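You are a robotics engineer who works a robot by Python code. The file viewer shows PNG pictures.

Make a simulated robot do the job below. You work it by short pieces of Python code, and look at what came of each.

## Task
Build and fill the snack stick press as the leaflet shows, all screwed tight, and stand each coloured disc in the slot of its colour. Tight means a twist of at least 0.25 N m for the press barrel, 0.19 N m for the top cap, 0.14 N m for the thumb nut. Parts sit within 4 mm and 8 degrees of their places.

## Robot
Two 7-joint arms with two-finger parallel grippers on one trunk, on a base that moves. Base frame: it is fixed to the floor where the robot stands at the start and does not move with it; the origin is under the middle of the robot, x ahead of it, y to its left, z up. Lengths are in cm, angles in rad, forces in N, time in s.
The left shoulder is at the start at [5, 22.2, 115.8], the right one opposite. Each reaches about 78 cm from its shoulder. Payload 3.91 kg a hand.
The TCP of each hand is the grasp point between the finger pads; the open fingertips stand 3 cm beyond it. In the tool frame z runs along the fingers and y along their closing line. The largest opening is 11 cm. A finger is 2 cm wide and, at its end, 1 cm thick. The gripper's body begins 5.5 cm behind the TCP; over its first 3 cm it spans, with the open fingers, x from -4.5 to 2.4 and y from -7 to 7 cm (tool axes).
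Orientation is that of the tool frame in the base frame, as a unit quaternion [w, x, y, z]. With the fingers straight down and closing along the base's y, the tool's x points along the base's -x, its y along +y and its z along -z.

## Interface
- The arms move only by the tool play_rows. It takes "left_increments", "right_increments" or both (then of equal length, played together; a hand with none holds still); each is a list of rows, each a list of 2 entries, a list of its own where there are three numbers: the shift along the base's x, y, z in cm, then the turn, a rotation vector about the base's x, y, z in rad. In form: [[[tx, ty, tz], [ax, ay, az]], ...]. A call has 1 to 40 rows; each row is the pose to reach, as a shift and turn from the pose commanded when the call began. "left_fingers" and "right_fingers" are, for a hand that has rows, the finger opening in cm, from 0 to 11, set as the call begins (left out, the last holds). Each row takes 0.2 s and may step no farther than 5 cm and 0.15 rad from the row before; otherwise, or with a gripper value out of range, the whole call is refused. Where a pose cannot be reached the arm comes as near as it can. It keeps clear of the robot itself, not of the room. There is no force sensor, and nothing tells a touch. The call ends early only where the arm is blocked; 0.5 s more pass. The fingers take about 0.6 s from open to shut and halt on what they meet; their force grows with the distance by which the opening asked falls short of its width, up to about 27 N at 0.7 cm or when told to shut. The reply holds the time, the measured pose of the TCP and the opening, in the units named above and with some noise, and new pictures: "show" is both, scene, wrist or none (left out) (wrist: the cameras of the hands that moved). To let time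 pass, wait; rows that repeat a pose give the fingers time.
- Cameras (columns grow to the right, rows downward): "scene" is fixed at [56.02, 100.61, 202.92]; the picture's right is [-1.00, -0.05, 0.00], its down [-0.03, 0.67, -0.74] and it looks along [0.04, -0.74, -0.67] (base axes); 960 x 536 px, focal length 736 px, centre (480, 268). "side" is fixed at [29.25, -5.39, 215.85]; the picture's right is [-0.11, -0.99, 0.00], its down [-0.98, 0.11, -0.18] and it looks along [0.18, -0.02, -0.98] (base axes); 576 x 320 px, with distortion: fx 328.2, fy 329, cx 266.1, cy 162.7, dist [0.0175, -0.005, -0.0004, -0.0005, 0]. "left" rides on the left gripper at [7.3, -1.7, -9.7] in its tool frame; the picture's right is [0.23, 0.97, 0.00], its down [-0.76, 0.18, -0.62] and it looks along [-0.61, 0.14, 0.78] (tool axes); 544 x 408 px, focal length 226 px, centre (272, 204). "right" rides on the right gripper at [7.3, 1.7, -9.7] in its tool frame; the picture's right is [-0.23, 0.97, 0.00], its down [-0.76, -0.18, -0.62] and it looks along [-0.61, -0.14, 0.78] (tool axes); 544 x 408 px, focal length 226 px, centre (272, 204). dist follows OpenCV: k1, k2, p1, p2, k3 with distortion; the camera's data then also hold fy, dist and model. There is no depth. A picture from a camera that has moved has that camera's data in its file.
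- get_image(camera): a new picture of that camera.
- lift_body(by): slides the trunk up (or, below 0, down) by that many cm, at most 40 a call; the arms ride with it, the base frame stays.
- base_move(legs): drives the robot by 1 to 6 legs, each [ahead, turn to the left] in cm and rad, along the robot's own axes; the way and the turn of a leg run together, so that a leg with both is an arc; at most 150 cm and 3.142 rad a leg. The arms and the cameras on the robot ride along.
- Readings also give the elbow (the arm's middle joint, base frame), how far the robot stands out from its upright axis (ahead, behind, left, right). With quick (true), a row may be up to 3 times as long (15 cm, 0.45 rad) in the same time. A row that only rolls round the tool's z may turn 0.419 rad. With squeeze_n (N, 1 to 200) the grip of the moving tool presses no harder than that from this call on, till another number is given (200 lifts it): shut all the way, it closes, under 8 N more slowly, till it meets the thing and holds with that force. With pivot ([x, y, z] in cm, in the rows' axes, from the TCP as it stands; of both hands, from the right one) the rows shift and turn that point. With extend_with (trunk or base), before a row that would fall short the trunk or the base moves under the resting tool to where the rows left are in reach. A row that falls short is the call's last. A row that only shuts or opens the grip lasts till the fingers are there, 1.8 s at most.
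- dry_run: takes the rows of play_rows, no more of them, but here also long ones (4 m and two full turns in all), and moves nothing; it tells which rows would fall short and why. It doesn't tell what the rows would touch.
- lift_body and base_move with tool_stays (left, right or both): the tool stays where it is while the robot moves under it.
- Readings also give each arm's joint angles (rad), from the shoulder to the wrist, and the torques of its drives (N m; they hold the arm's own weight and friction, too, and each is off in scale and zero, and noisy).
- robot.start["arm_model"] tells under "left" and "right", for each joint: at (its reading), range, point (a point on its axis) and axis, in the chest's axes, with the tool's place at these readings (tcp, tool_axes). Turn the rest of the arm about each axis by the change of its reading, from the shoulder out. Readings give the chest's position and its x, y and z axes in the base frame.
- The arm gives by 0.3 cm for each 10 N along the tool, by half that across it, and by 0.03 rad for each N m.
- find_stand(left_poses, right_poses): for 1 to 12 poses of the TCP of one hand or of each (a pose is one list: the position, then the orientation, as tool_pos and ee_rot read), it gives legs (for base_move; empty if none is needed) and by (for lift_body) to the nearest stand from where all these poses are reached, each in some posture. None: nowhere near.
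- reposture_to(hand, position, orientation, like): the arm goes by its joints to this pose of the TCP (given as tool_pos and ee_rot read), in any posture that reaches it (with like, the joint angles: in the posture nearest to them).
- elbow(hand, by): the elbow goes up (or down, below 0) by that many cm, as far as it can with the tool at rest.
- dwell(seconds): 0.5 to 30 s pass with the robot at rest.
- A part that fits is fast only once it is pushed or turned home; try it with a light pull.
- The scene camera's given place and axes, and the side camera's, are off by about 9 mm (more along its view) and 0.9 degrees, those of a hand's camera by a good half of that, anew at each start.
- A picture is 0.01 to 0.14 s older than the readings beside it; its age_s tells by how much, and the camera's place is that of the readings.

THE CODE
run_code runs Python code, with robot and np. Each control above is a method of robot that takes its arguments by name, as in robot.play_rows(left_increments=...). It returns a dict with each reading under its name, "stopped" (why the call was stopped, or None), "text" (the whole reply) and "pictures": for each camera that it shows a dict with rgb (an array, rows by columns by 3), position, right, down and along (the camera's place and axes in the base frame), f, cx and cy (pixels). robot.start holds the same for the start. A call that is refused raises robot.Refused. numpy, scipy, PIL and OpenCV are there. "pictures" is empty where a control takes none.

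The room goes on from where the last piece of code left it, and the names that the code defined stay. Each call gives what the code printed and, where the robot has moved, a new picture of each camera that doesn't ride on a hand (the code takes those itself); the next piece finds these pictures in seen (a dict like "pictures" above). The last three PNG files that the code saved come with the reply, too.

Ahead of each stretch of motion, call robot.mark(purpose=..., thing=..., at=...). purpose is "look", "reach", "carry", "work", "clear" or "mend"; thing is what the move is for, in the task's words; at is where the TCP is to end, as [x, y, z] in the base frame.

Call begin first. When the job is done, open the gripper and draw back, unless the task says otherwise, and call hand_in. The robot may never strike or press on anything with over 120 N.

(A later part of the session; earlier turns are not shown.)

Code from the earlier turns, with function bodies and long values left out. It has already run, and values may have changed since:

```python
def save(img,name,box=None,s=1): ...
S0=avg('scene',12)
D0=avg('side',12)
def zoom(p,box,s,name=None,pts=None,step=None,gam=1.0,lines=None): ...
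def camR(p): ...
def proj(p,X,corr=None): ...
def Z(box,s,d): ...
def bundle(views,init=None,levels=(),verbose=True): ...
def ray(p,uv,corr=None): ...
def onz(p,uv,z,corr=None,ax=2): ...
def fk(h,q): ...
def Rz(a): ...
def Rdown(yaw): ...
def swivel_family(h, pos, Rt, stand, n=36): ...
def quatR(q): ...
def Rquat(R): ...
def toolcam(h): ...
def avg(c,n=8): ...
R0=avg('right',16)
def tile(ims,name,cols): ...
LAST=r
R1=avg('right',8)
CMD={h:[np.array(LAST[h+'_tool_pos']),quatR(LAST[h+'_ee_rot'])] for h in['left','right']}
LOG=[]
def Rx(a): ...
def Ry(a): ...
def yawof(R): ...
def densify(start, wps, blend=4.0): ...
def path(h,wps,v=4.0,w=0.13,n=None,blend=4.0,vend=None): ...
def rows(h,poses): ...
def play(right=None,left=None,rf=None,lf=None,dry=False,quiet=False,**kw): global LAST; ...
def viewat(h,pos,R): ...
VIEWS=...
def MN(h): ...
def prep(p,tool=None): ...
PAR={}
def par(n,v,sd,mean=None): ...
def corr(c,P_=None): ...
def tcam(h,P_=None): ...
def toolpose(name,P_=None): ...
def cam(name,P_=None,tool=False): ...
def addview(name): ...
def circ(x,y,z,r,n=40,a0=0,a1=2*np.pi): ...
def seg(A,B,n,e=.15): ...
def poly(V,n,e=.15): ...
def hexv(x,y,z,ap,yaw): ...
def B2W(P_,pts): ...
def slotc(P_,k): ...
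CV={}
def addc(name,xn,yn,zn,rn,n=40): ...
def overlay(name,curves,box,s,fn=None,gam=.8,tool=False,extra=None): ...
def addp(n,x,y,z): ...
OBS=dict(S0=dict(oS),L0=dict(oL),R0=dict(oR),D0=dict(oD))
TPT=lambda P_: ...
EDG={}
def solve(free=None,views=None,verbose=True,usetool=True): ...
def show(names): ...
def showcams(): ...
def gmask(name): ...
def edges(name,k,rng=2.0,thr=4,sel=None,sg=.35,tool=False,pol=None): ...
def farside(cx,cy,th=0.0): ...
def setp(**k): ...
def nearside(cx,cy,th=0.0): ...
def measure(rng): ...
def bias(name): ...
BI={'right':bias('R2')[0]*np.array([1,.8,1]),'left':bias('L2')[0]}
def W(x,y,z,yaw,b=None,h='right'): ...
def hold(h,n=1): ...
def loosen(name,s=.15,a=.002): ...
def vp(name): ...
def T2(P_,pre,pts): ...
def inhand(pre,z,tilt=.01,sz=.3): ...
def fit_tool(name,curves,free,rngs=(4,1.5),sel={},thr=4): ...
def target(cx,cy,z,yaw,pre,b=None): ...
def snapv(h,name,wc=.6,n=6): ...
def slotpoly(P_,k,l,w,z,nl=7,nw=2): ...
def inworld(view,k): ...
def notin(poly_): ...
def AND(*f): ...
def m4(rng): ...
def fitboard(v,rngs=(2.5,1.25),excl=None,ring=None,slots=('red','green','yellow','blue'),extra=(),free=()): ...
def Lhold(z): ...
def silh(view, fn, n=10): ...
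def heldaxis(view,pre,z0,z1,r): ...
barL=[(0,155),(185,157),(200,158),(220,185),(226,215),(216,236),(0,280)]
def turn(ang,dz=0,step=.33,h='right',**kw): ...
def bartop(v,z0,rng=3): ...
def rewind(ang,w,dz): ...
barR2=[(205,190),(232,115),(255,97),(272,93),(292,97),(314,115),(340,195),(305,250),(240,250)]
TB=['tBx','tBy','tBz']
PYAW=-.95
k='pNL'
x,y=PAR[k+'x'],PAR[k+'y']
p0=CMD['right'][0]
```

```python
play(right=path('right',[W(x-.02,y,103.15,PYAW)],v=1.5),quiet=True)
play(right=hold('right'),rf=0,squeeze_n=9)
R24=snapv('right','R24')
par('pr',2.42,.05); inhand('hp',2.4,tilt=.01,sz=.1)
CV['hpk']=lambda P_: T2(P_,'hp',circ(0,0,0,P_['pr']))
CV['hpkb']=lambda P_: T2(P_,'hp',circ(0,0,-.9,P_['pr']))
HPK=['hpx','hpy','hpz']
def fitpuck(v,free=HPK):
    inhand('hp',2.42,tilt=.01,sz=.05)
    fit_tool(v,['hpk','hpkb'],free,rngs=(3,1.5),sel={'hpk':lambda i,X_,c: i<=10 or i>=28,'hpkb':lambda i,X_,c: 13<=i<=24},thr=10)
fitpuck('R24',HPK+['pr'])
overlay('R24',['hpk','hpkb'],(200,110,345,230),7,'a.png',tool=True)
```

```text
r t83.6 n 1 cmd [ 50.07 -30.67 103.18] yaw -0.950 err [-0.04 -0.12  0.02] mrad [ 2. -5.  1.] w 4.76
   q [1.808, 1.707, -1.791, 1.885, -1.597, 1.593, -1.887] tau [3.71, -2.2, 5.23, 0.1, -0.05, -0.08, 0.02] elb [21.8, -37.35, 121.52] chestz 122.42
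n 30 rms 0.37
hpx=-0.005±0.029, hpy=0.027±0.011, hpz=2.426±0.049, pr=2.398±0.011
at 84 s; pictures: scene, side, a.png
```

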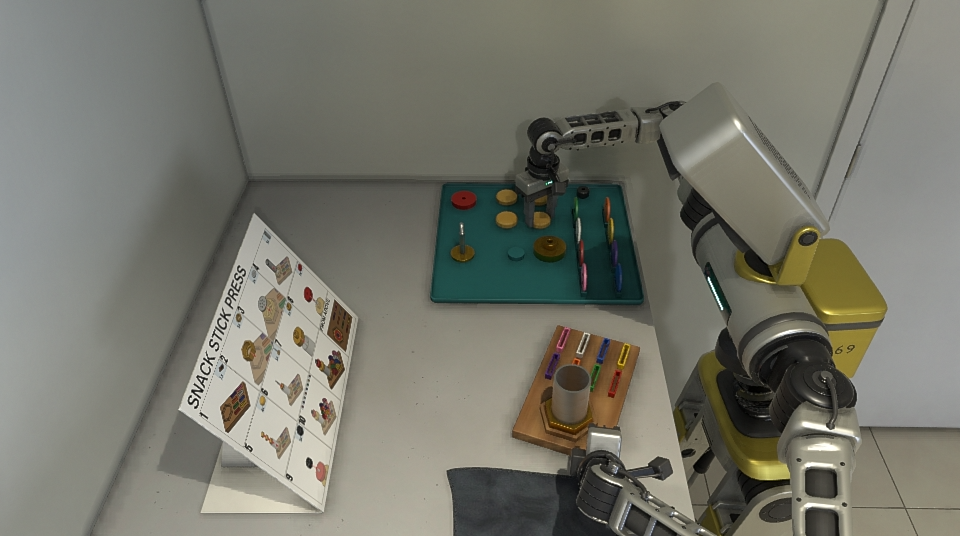

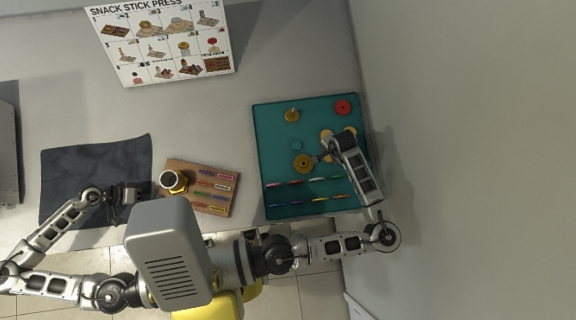

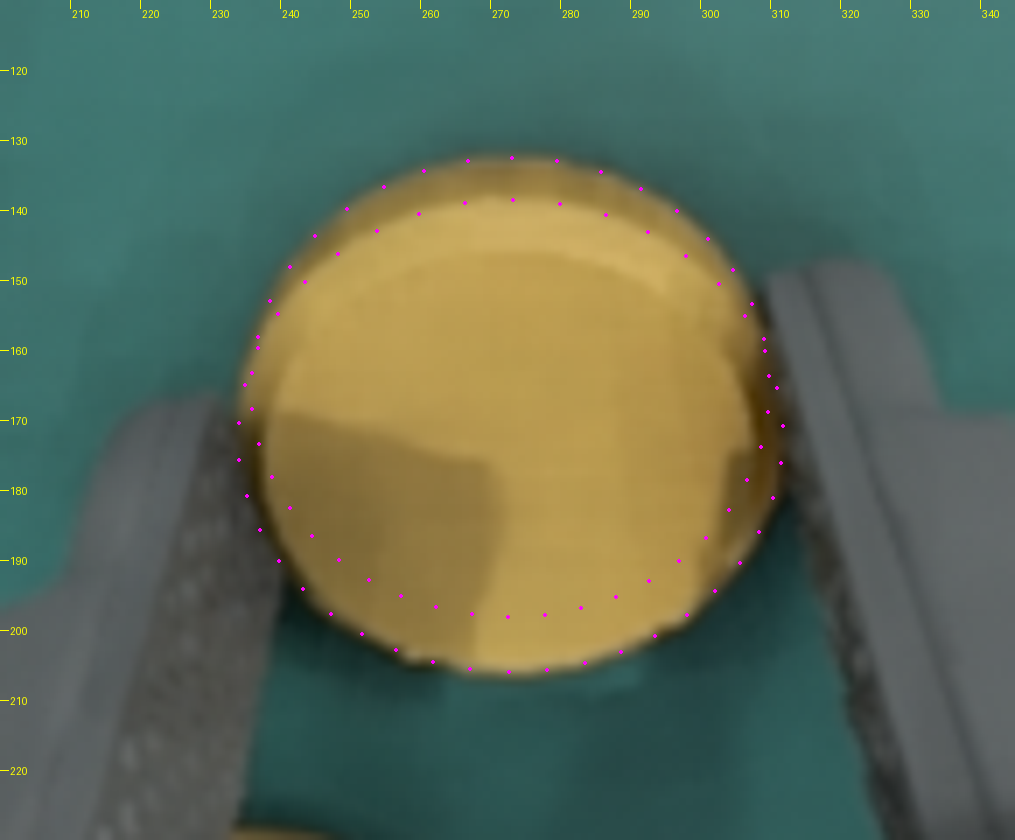

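```python
BI['right']=np.array([.03,.02,0.])
robot.mark(purpose='carry',thing='dough puck',at=[45.8,24.5,114.85])
p0=CMD['right'][0]; tx,ty=PAR['tBx'],PAR['tBy']
def carry_to(tx,ty,zhi,zend,yaw,pre,zlift=112,v=4):
    p0=CMD['right'][0]+BI['right']; y0=yawof(CMD['right'][1]); d=np.array([tx,ty])-p0[:2]
    m=p0[:2]+.62*d
    return path('right',[W(p0[0],p0[1],zlift,y0,5),W(m[0],m[1],zhi+.5,y0+.7*(yaw-y0),10),target(tx,ty,zhi,yaw,pre,2.5),target(tx,ty,zend,yaw,pre)],v=v)
play(right=carry_to(tx,ty,118.5,115.7,PYAW,'hp'))
R25=snapv('right','R25'); L25=snapv('left','L25',0)
fitpuck('R25')
pkR=[(230,170),(240,140),(272,128),(305,140),(316,172),(300,203),(272,210),(240,200)]
def fitbar(v,excl,free=('tBx','tBy','tBz')):
    for rg in(3,1.25):
        edges(v,'barB',rng=rg,sel=notin(excl)); edges(v,'barBin',rng=min(rg,2),sel=notin(excl)); solve(free=list(free),views=[v],verbose=False)
fitboard('R25',excl=[(205,190),(236,100),(255,87),(272,83),(292,87),(310,100),(340,195),(305,250),(240,250)],slots=('red','green','yellow','blue'))
old=[PAR[k] for k in TB]
for k in TB: par(k,PAR[k],.1 if k!='tBz' else .03)
fitbar('R25',pkR); show(TB); print(old)
t,Rt=toolpose('R25'); print(bias('R25'),'puck',t+Rt@np.array([PAR[k] for k in HPK]))
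overlay('R25',['barB','barBin'],(190,90,355,230),7,'a.png'); zoom(L25,(0,130,150,260),7,'b.png')
```

```text
r t87.9 n 19 cmd [ 45.75  24.49 115.7 ] yaw -0.950 err [ 0.22 -0.04  0.03] mrad [-0. -4.  0.] w 4.74
   q [1.988, 0.068, -1.595, 1.639, -1.159, 1.55, -0.506] tau [11.21, 2.78, 5.92, -2.05, -0.15, -0.12, -0.05] elb [47.3, -4.23, 134.37] chestz 122.42
n 29 rms 1.21
hpx=0.020±0.013, hpy=0.011±0.010, hpz=2.644±0.024
R25/so_red:2.2 R25/si_red:1.4 R25/so_green:0.7 R25/si_green:0.7 R25/so_yellow:1.5 R25/si_yellow:1.0 R25/so_blue:1.7 R25/si_blue:1.3 R25/board:0.4
tBx=45.814±0.005, tBy=24.489±0.009, tBz=111.705±0.026
[45.80083961403536, 24.517494490582195, 111.71558790426276]
(array([ 0.14, -0.02,  0.02]), array([-0., -0., -0.])) puck [ 45.9   24.48 113.07]
at 88 s; pictures: scene, side, a.png, b.png
```

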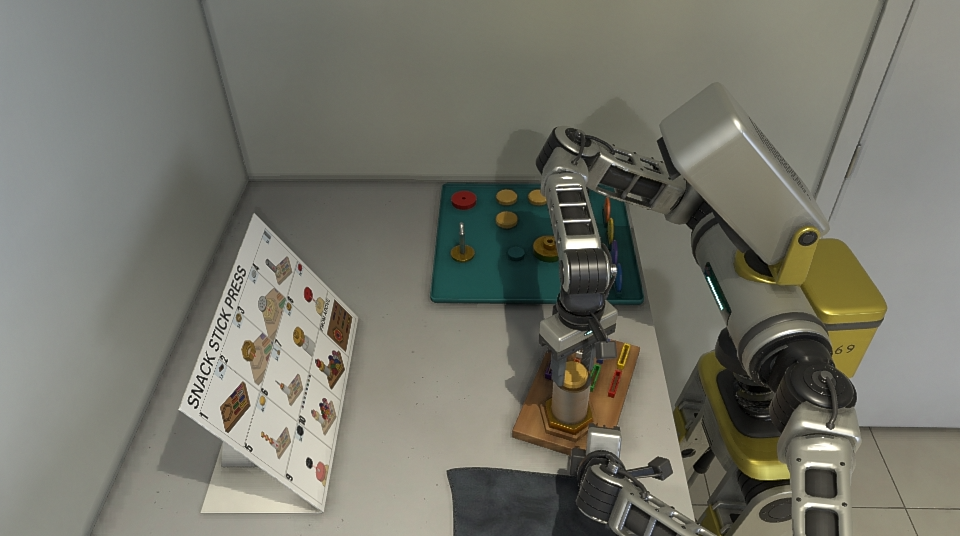

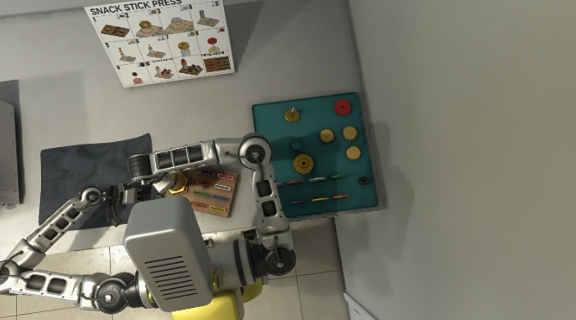

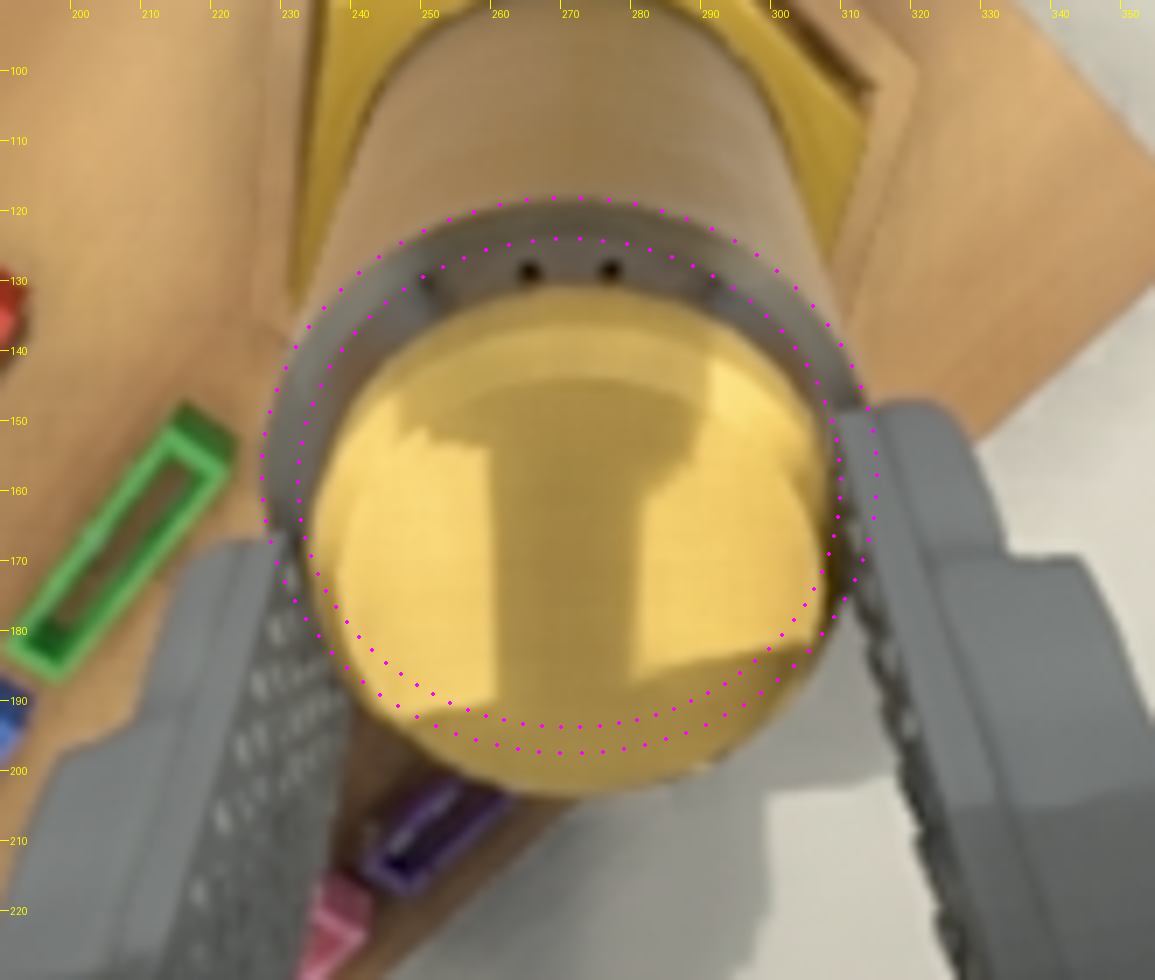

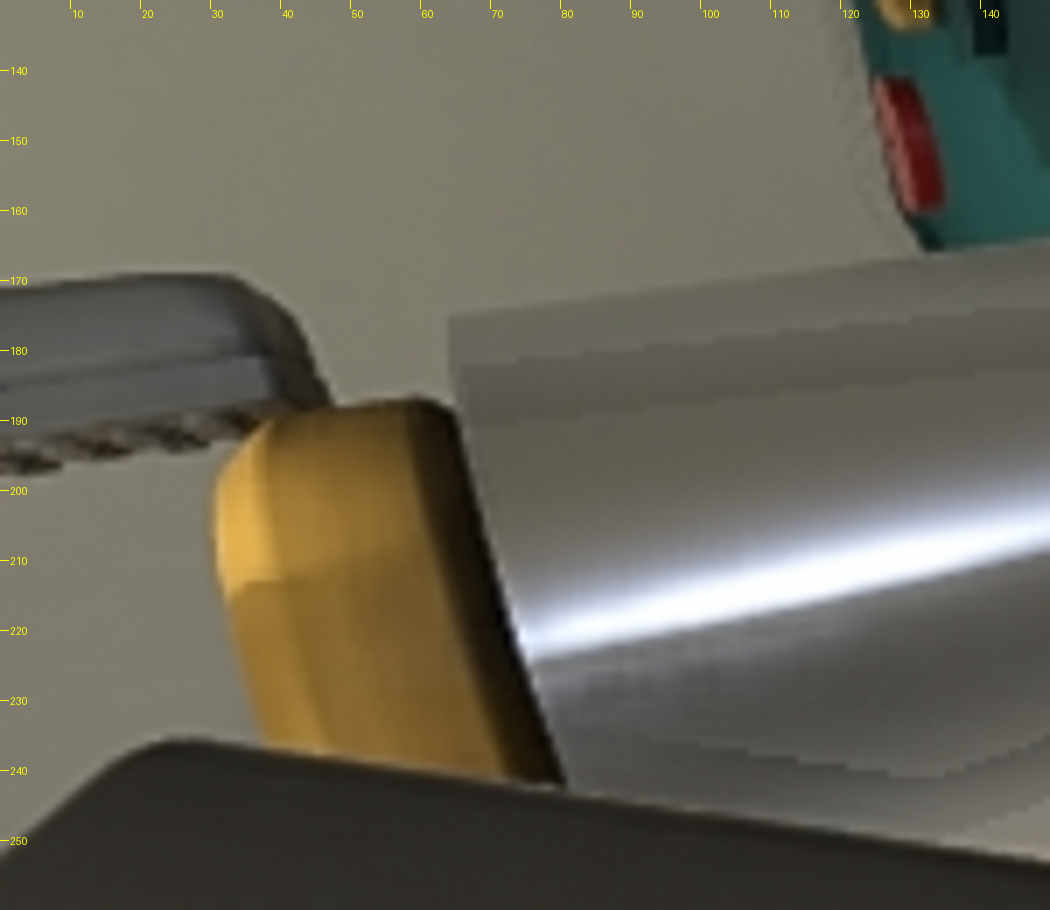

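```python
p0,Rg=CMD['right']; p0=p0.copy()
play(right=[(p0+[-.09,.01,-.35],Rg),(p0+[-.09,.01,-.7],Rg),(p0+[-.09,.01,-.87],Rg)])
DROP=CMD['right'][0].copy()
robot.mark(purpose='clear',thing='dough puck',at=[45.8,24.5,114.85])
play(right=hold('right'),rf=6.6)
R26=snapv('right','R26'); D26=avg('side',4)
zoom(R26,(190,90,355,230),7,'a.png',gam=.7)
```

```text
r t88.8 n 3 cmd [ 45.66  24.5  114.83] yaw -0.950 err [ 0.15 -0.02 -0.05] mrad [ 1. -3. -1.] w 4.74
   q [1.976, 0.068, -1.606, 1.656, -1.171, 1.532, -0.496] tau [11.21, 2.22, 5.34, -1.89, -0.14, -0.08, 0.01] elb [47.64, -4.11, 134.06] chestz 122.43
r t89.4 n 1 cmd [ 45.66  24.5  114.83] yaw -0.950 err [ 0.11 -0.03 -0.04] mrad [ 1. -3. -1.] w 6.57
   q [1.976, 0.07, -1.604, 1.658, -1.171, 1.532, -0.494] tau [11.79, 2.78, 5.75, -2.28, -0.12, -0.05, -0.01] elb [47.47, -4.04, 134.2] chestz 122.43
at 89 s; pictures: scene, side, a.png
```

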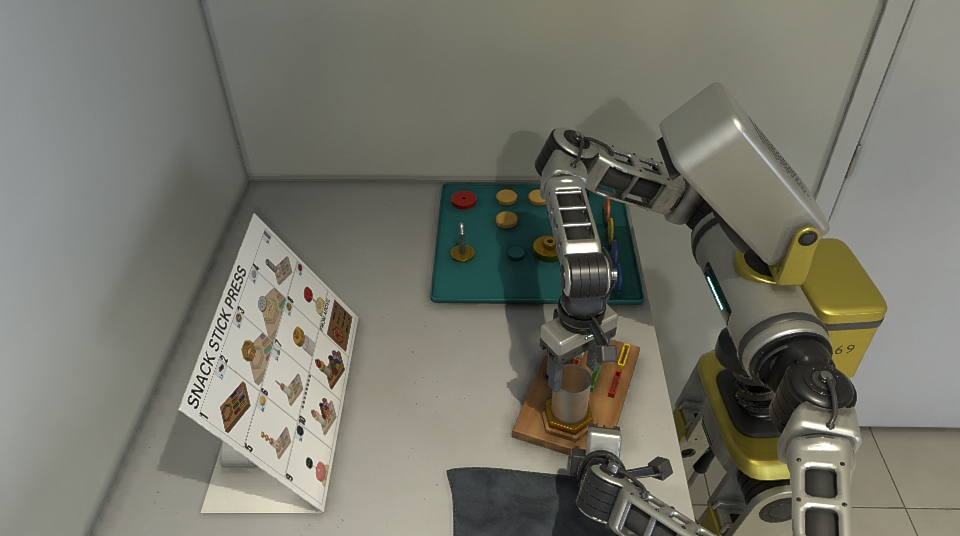

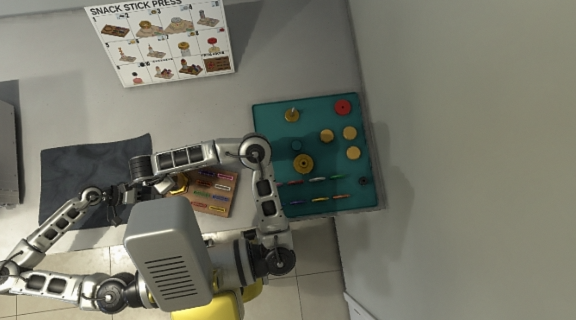

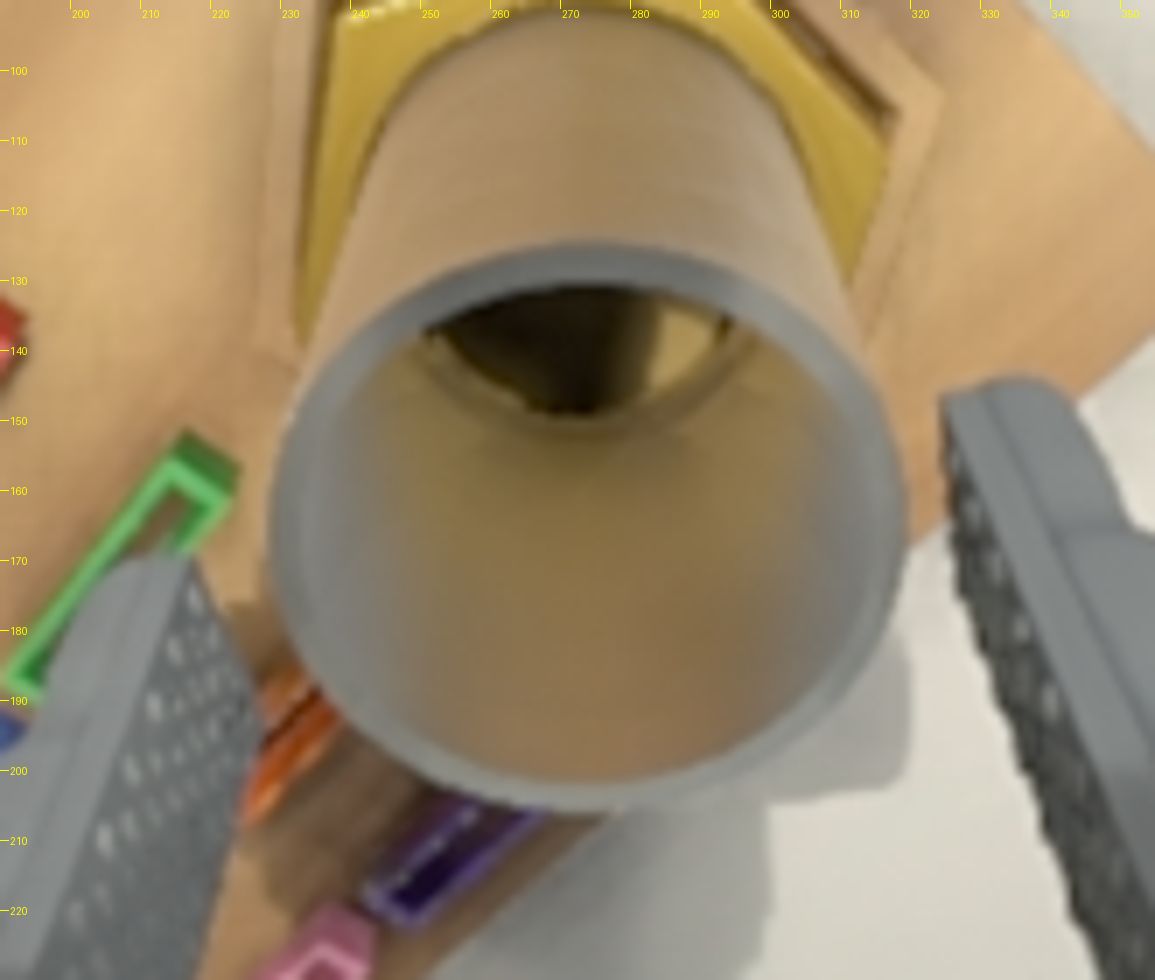

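```python
def inbar(v,zs,fn,r=2.4):
    fitboard(v,excl=[(205,190),(236,100),(255,87),(272,83),(292,87),(310,100),(340,195),(305,250),(240,250)],slots=('red','green','yellow','blue'))
    ex=np.concatenate([circ(PAR['tBx'],PAR['tBy'],z,r,40,-1.1-.95+0.0,1.1-.95)[:,0] for z in zs])
    return tile([overlay(v,[],(235,115,310,190),9,gam=.5),overlay(v,['barB'],(235,115,310,190),9,gam=.5,extra=ex)],fn,2)
inbar('R26',[103.27],'a.png'); print(bias('R26'))
def fetch_puck(k,name):
    x,y=PAR[k+'x'],PAR[k+'y']; BI['right']=np.array([0,-.03,0.])
    robot.mark(purpose='reach',thing='dough puck',at=[x,y,103.0])
    p0=CMD['right'][0]; d=np.array([x,y])-p0[:2]; m=p0[:2]+.3*d
    play(right=path('right',[(p0+[0,0,2.5],Rdown(PYAW),2),W(m[0],m[1],118,PYAW,10),W(x,y,111.5,PYAW,4),W(x,y,105,PYAW,0),W(x,y,103.0,PYAW)],v=4),rf=6.6)
    play(right=hold('right'),rf=0,squeeze_n=13)
    snapv('right',name); 
    inhand('hp',2.27,tilt=.01,sz=.08)
    fit_tool(name,['hpk','hpkb'],HPK,rngs=(3,1.5),sel={'hpk':lambda i,X_,c: i<=10 or i>=28,'hpkb':lambda i,X_,c: 13<=i<=24},thr=10)
fetch_puck('pFL','R27')
D27=avg('side',6)
tile([overlay('R27',['hpk','hpkb'],(200,110,345,230),5,tool=True),zoom(D27,(155,160,200,205),14,gam=.7)],'b.png',2)
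```

```text
R26/so_red:1.1 R26/si_red:1.3 R26/so_yellow:0.8 R26/si_yellow:2.0 R26/board:0.7
(array([ 0.07, -0.06,  0.02]), array([ 0., -0., -0.]))
r t93.6 n 19 cmd [ 57.54 -30.48 103.  ] yaw -0.950 err [ 0.07  0.01 -0.02] mrad [ 1. -3. -1.] w 6.57
   q [1.682, 1.456, -1.721, 1.599, -1.56, 1.529, -1.927] tau [7.25, -1.63, 6.05, 0.34, -0.16, -0.06, 0.04] elb [29.28, -35.97, 122.82] chestz 122.57
r t94.9 n 1 cmd [ 57.54 -30.48 103.  ] yaw -0.950 err [0.12 0.01 0.01] mrad [ 1. -3. -1.] w 4.71
   q [1.682, 1.456, -1.719, 1.597, -1.56, 1.529, -1.929] tau [7.33, -0.61, 6.11, 0.15, -0.12, 0.05, -0.02] elb [29.21, -35.95, 123.18] chestz 122.57
n 28 rms 0.60
hpx=-0.026±0.014, hpy=0.010±0.010, hpz=2.182±0.024
at 95 s; pictures: scene, side, a.png, b.png
```

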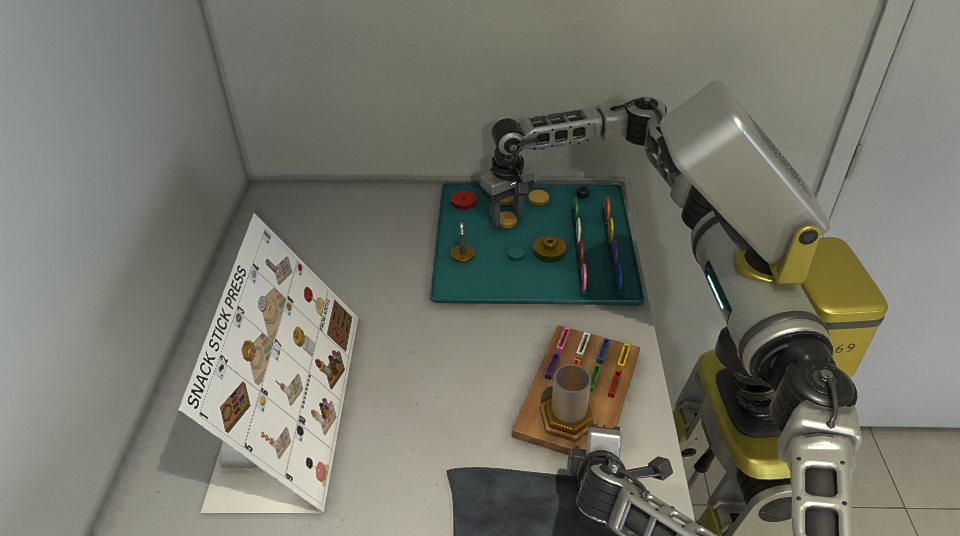

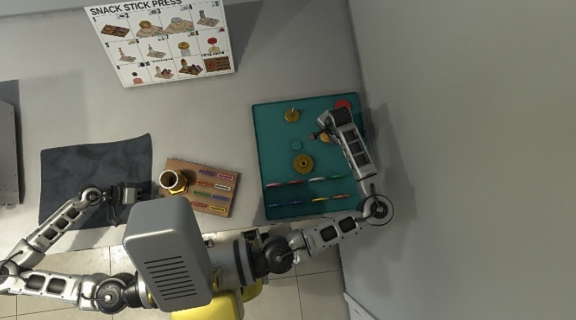

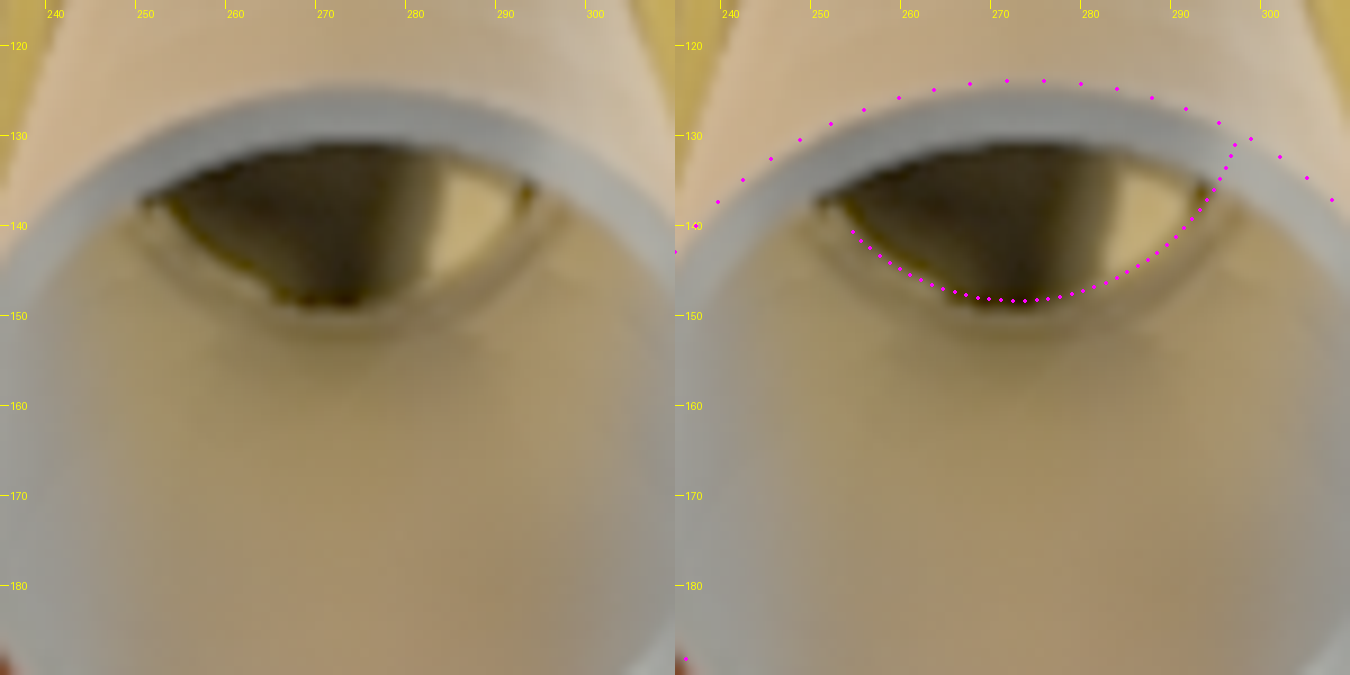

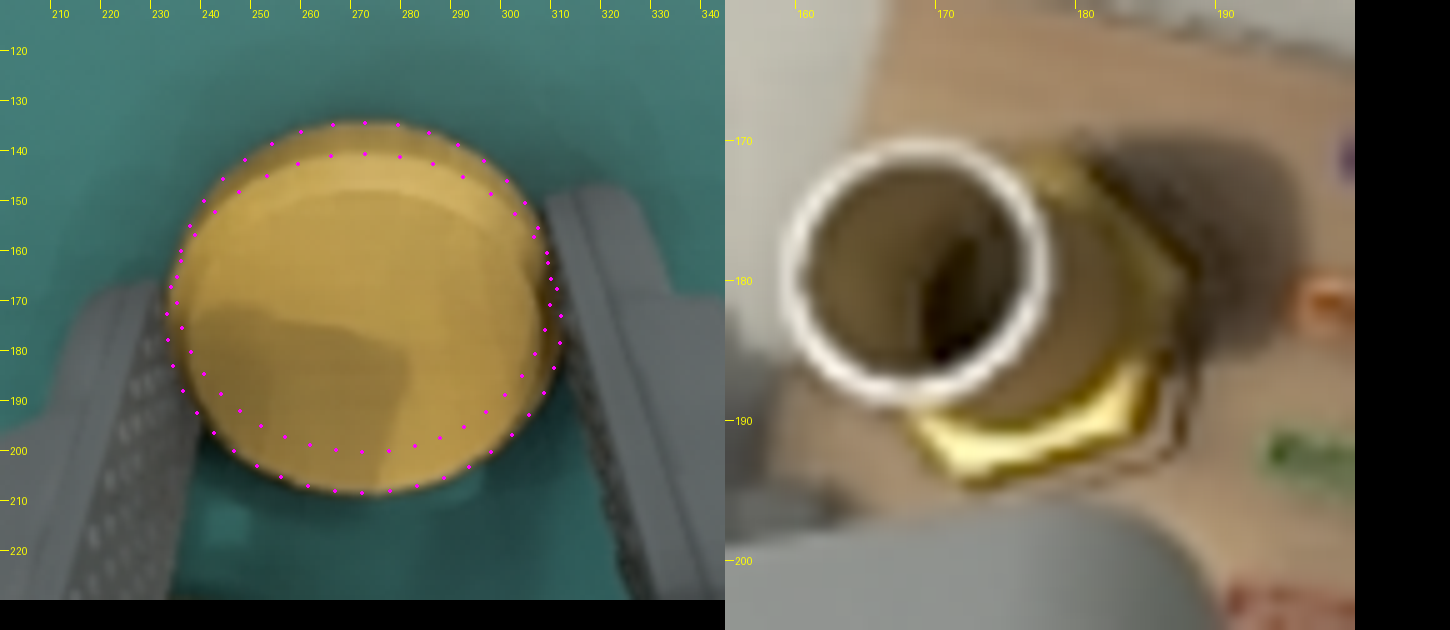

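```python
def put_puck(name,zs):
    BI['right']=np.array([.1,-.03,.02]); tx,ty=PAR['tBx'],PAR['tBy']
    robot.mark(purpose='carry',thing='dough puck',at=[tx,ty,114.85])
    play(right=carry_to(tx,ty,118.5,115.6,PYAW,'hp')+[target(tx,ty,115.1,PYAW,'hp'),target(tx,ty,114.87,PYAW,'hp')])
    snapv('right',name); par('hpz',PAR['hpz']+.1,.15)
    fit_tool(name,['hpk'],HPK,rngs=(2,1.5),sel={'hpk':lambda i,X_,c: i<=10 or i>=28 or 14<=i<=24},thr=6)
    fitbar(name,pkR,free=vp(name)[:2]); t,Rt=toolpose(name); off=(t+Rt@np.array([PAR[k] for k in HPK]))[:2]-[tx,ty]; print('offset',off,bias(name)[0])
    overlay(name,['barB','barBin'],(200,100,345,230),6,'b.png')
    if np.linalg.norm(off)>.16 or LAST['right_gripper_width']<4.5: return False
    robot.mark(purpose='clear',thing='dough puck',at=[tx,ty,114.85])
    play(right=hold('right'),rf=6.6,quiet=True)
    snapv('right',name+'a'); inbar(name+'a',zs,'a.png'); return True
put_puck('R28',[104.77])
```

```text
r t99.4 n 21 cmd [ 45.69  24.53 114.85] yaw -0.950 err [0.16 0.1  0.07] mrad [ 1. -3. -4.] w 0.02
   q [1.974, 0.065, -1.602, 1.653, -1.173, 1.536, -0.49] tau [11.28, 2.78, 5.6, -2.11, -0.17, -0.08, 0.0] elb [47.47, -4.26, 134.05] chestz 122.46
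n 10 rms 1.46
hpx=0.078±0.032, hpy=0.088±0.012, hpz=2.247±0.054
offset [-0.09  0.21] [0.   0.04 0.  ]
at 99 s; pictures: scene, side, b.png
```

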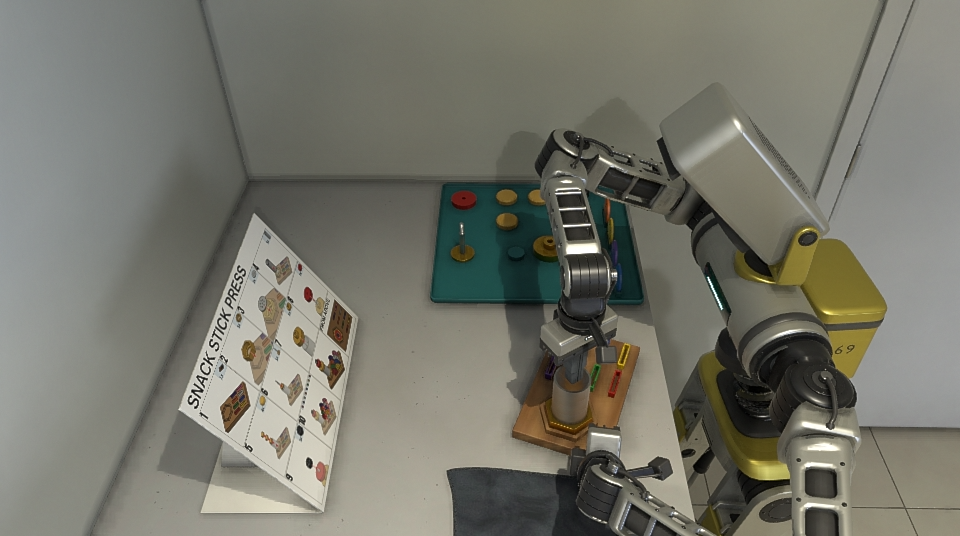

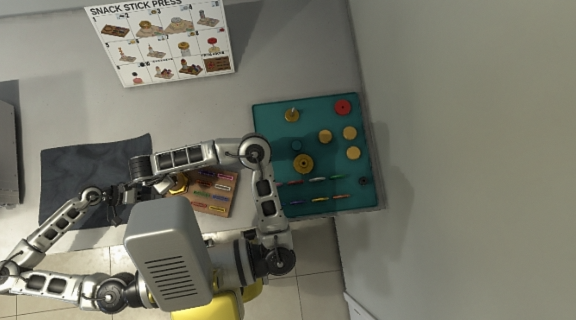

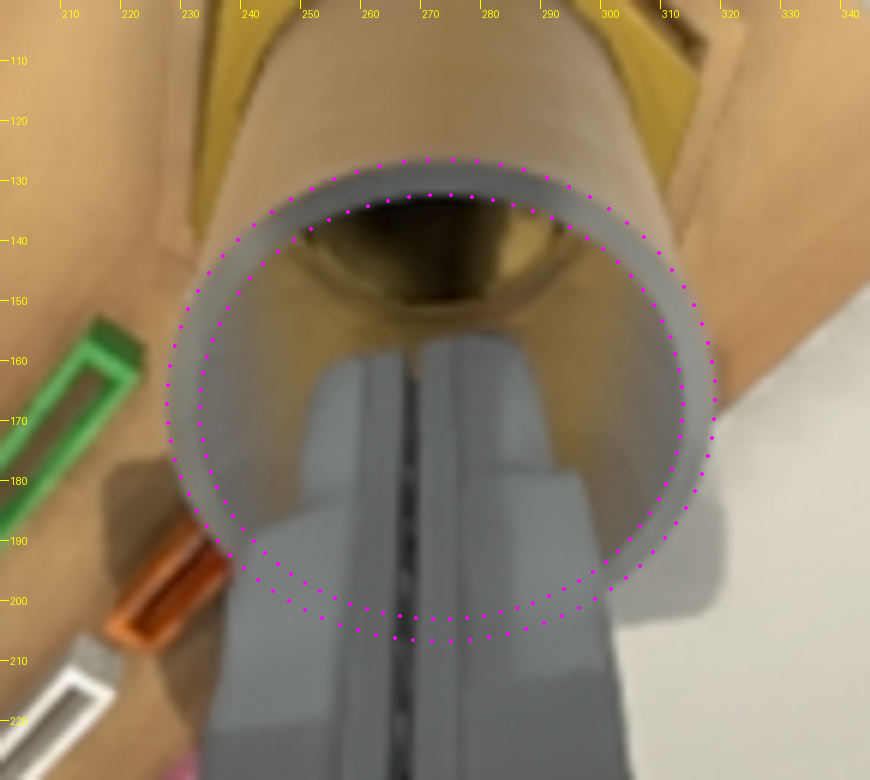

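```python
def fixed(c,name):
    p=prep(avg(c,8)); VIEWS[name]=p; return p
for v in list(EDG):
    for k in('pFL','pFLb'): EDG[v].pop(k,None)
for v in OBS: OBS[v].pop('pFL',None)
fixed('scene','S2'); fixed('side','D2')
old=(PAR['pFLx'],PAR['pFLy']); par('pFLx',old[0],1); par('pFLy',old[1]+.6,1)
def fitp(k,views,rngs=(3,1.5)):
    for rng in rngs:
        for v in views:
            edges(v,k,rng=rng,sel=farside(k+'x',k+'y',.1),thr=10); edges(v,k+'b',rng=rng,sel=nearside(k+'x',k+'y',.1),thr=10)
        solve(free=[k+'x',k+'y'],views=views,verbose=False)
    show([k+'x',k+'y'])
fitp('pFL',['S2','D2']); print(old)
tile([overlay('S2',['pFL','pFLb'],(485,180,560,240),10),overlay('D2',['pFL'],(310,115,365,170),11)],'a.png',2)
print([ (np.round(l[1],1),np.round(l[3],2),l[5]) for l in LOG[-4:]])
```

```text
pFLx=57.430±0.020, pFLy=-29.906±0.021
(57.53745226856301, -30.511149792848098)
[(array([ 45.7,  24.5, 114.8]), array([ 0.11, -0.03, -0.04]), [11.79, 2.78, 5.75, -2.28, -0.12, -0.05, -0.01]), (array([ 57.5, -30.5, 103. ]), array([ 0.07,  0.01, -0.02]), [7.25, -1.63, 6.05, 0.34, -0.16, -0.06, 0.04]), (array([ 57.5, -30.5, 103. ]), array([0.12, 0.01, 0.01]), [7.33, -0.61, 6.11, 0.15, -0.12, 0.05, -0.02]), (array([ 45.7,  24.5, 114.8]), array([0.16, 0.1 , 0.07]), [11.28, 2.78, 5.6, -2.11, -0.17, -0.08, 0.0])]
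at 99 s; pictures: a.png
```

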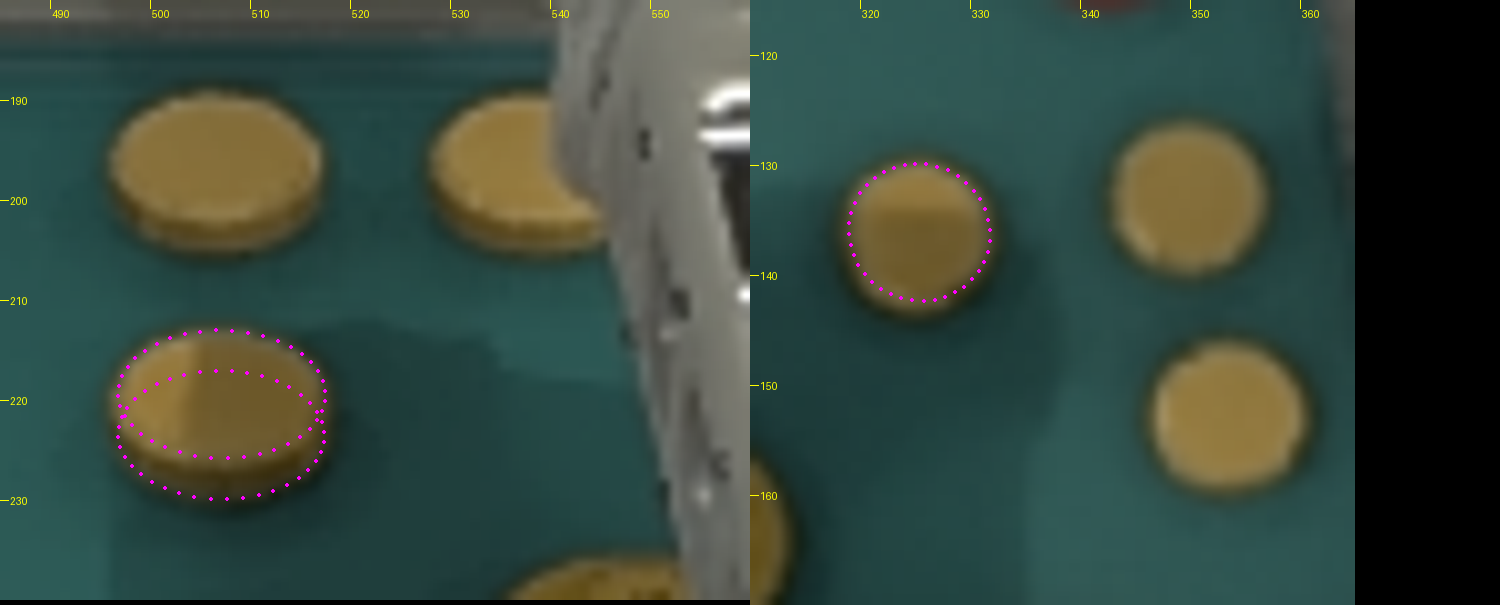

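```python
k='pFL'; x,y=PAR[k+'x'],PAR[k+'y']; BI['right']=np.array([0.02,-.03,0.])
robot.mark(purpose='mend',thing='dough puck',at=[x,y,102.75])
p0=CMD['right'][0]; d=np.array([x,y])-p0[:2]; m=p0[:2]+.3*d
play(right=path('right',[(p0+[0,0,2.5],Rdown(PYAW),2),W(m[0],m[1],118,PYAW,10),W(x,y,111.5,PYAW,4),W(x,y,105,PYAW,0),W(x,y,102.75,PYAW)],v=4),rf=6.6,squeeze_n=200)
play(right=hold('right'),rf=4.35)
def fitpk(name,z,sz=.1):
    snapv('right',name); inhand('hp',z,tilt=.01,sz=sz)
    fit_tool(name,['hpk','hpkb'],HPK,rngs=(3,1.5),sel={'hpk':lambda i,X_,c: i<=10 or i>=28,'hpkb':lambda i,X_,c: 13<=i<=24},thr=10)
    return overlay(name,['hpk','hpkb'],(200,110,345,230),5,tool=True)
i1=fitpk('R29',2.0)
p0,Rg=CMD['right']
play(right=path('right',[(p0+[0,0,1.5],Rg)],n=3))
i2=fitpk('R30',2.05,.2); tile([i1,i2],'a.png',2)
```

```text
r t103.7 n 19 cmd [ 57.41 -29.88 102.75] yaw -0.950 err [-0.01  0.04  0.  ] mrad [ 1. -3. -4.] w 6.6
   q [1.672, 1.456, -1.712, 1.618, -1.562, 1.525, -1.904] tau [7.62, -0.52, 6.0, -0.14, -0.14, -0.06, -0.04] elb [29.24, -36.04, 122.69] chestz 122.56
r t104.4 n 1 cmd [ 57.41 -29.88 102.75] yaw -0.950 err [ 0.03 -0.    0.01] mrad [ 1. -3. -4.] w 4.74
   q [1.67, 1.456, -1.712, 1.616, -1.562, 1.525, -1.906] tau [7.55, -0.55, 6.26, 0.23, -0.12, -0.1, 0.01] elb [29.2, -36.1, 123.0] chestz 122.56
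n 29 rms 0.67
hpx=0.069±0.013, hpy=0.023±0.009, hpz=1.856±0.023
r t105.3 n 3 cmd [ 57.41 -29.88 104.25] yaw -0.950 err [ 0.12 -0.02 -0.07] mrad [ 1. -3. -4.] w 4.74
   q [1.693, 1.454, -1.686, 1.616, -1.557, 1.574, -1.904] tau [7.94, -1.63, 6.18, 0.3, -0.14, 0.02, 0.05] elb [29.41, -36.0, 122.81] chestz 122.56
n 29 rms 0.60
hpx=0.083±0.013, hpy=0.022±0.009, hpz=1.833±0.023
at 105 s; pictures: scene, side, a.png
```

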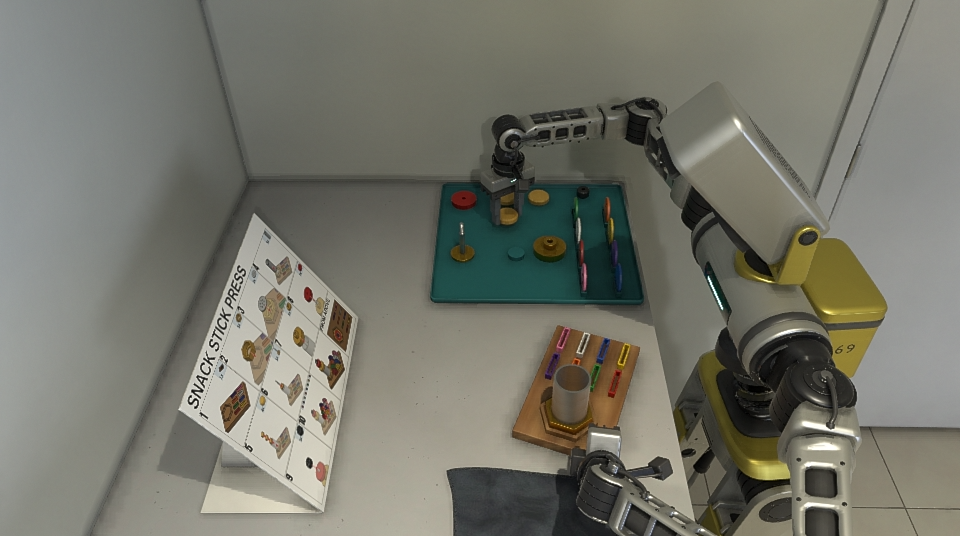

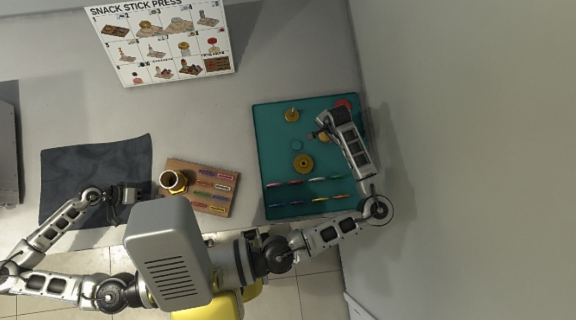

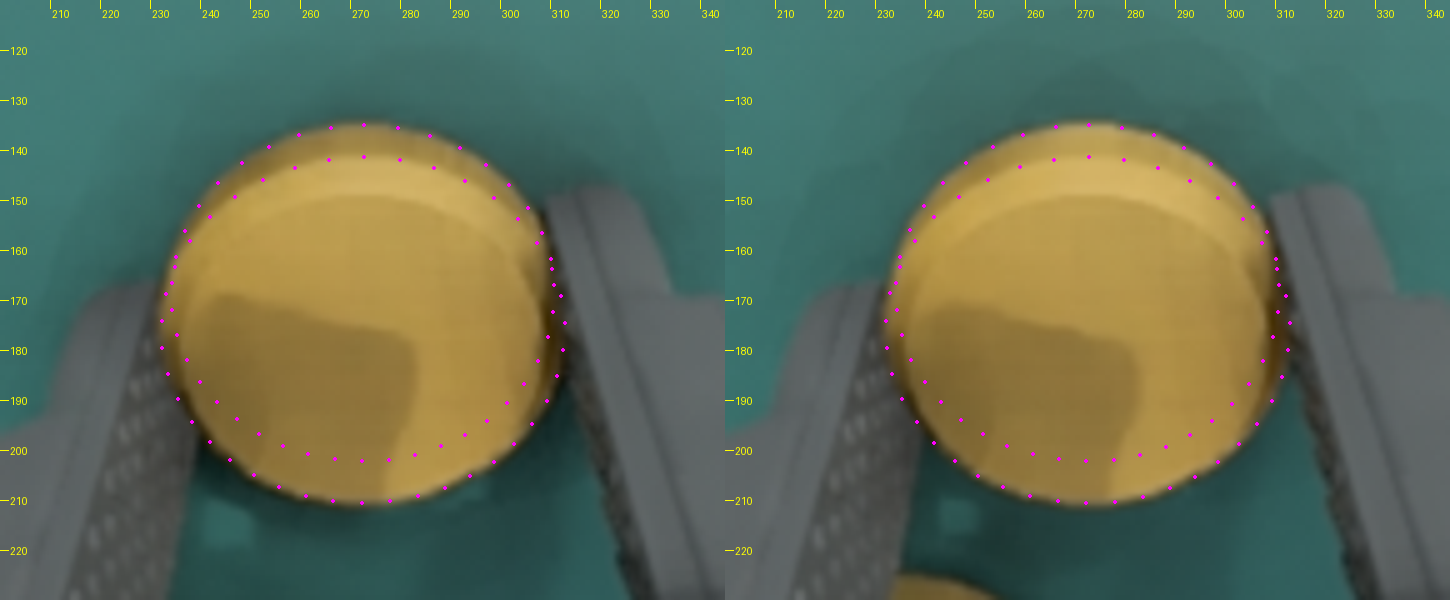

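```python
PSEL={'hpk':lambda i,X_,c: i<=10 or i>=28,'hpkb':lambda i,X_,c: 13<=i<=24}
inhand('hp',1.95,tilt=.01,sz=.015); fit_tool('R30',['hpk','hpkb'],HPK,rngs=(3,1.5),sel=PSEL,thr=10)
def put_puck(name,zs):
    BI['right']=np.array([.06,-.01,.02]); tx,ty=PAR['tBx'],PAR['tBy']
    robot.mark(purpose='carry',thing='dough puck',at=[tx,ty,114.85])
    play(right=carry_to(tx,ty,118,115.3,PYAW,'hp',zlift=111,v=3.6)+[target(tx,ty,114.85,PYAW,'hp')])
    snapv('right',name); par('hpz',PAR['hpz'],.05)
    fit_tool(name,['hpk'],HPK,rngs=(2,1.5),sel={'hpk':lambda i,X_,c: i<=10 or i>=28 or 14<=i<=24},thr=6)
    fitbar(name,[(228,172),(238,140),(272,131),(306,140),(317,174),(302,206),(272,215),(238,204)],free=vp(name)[:2]); t,Rt=toolpose(name); off=(t+Rt@np.array([PAR[k] for k in HPK]))[:2]-[tx,ty]; print('offset',off,bias(name)[0])
    tile([overlay(name,['barB','barBin'],(200,100,345,230),5),zoom(avg('left',3),(0,130,150,260),5)],'b.png',2)
    if np.linalg.norm(off)>.13 or LAST['right_gripper_width']<4.6: return False
    drop_puck(name,zs); return True
def drop_puck(name,zs):
    robot.mark(purpose='clear',thing='dough puck',at=[tx,ty,114.85])
    play(right=hold('right'),rf=6.6,quiet=True)
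    snapv('right',name+'a'); inbar(name+'a',zs,'a.png')
put_puck('R31',[104.77])
```

```text
n 29 rms 0.93
hpx=0.039±0.009, hpy=0.020±0.009, hpz=1.923±0.013
r t109.9 n 21 cmd [ 45.76  24.46 114.83] yaw -0.950 err [-0.   -0.03 -0.16] mrad [ 1. -3. -4.] w 4.74
   q [1.972, 0.07, -1.607, 1.658, -1.175, 1.529, -0.49] tau [11.38, 2.36, 5.43, -1.76, -0.21, -0.12, 0.06] elb [47.61, -4.33, 134.33] chestz 122.6
n 28 rms 0.97
hpx=0.090±0.014, hpy=0.012±0.010, hpz=1.854±0.023
offset [-0.07  0.05] [ 0.01  0.   -0.02]
R31a/so_red:1.1 R31a/si_red:1.2 R31a/so_green:0.9 R31a/so_yellow:0.8 R31a/si_yellow:1.8 R31a/board:0.7 R31a/si_green:1.1
at 110 s; pictures: scene, side, b.png, a.png
```

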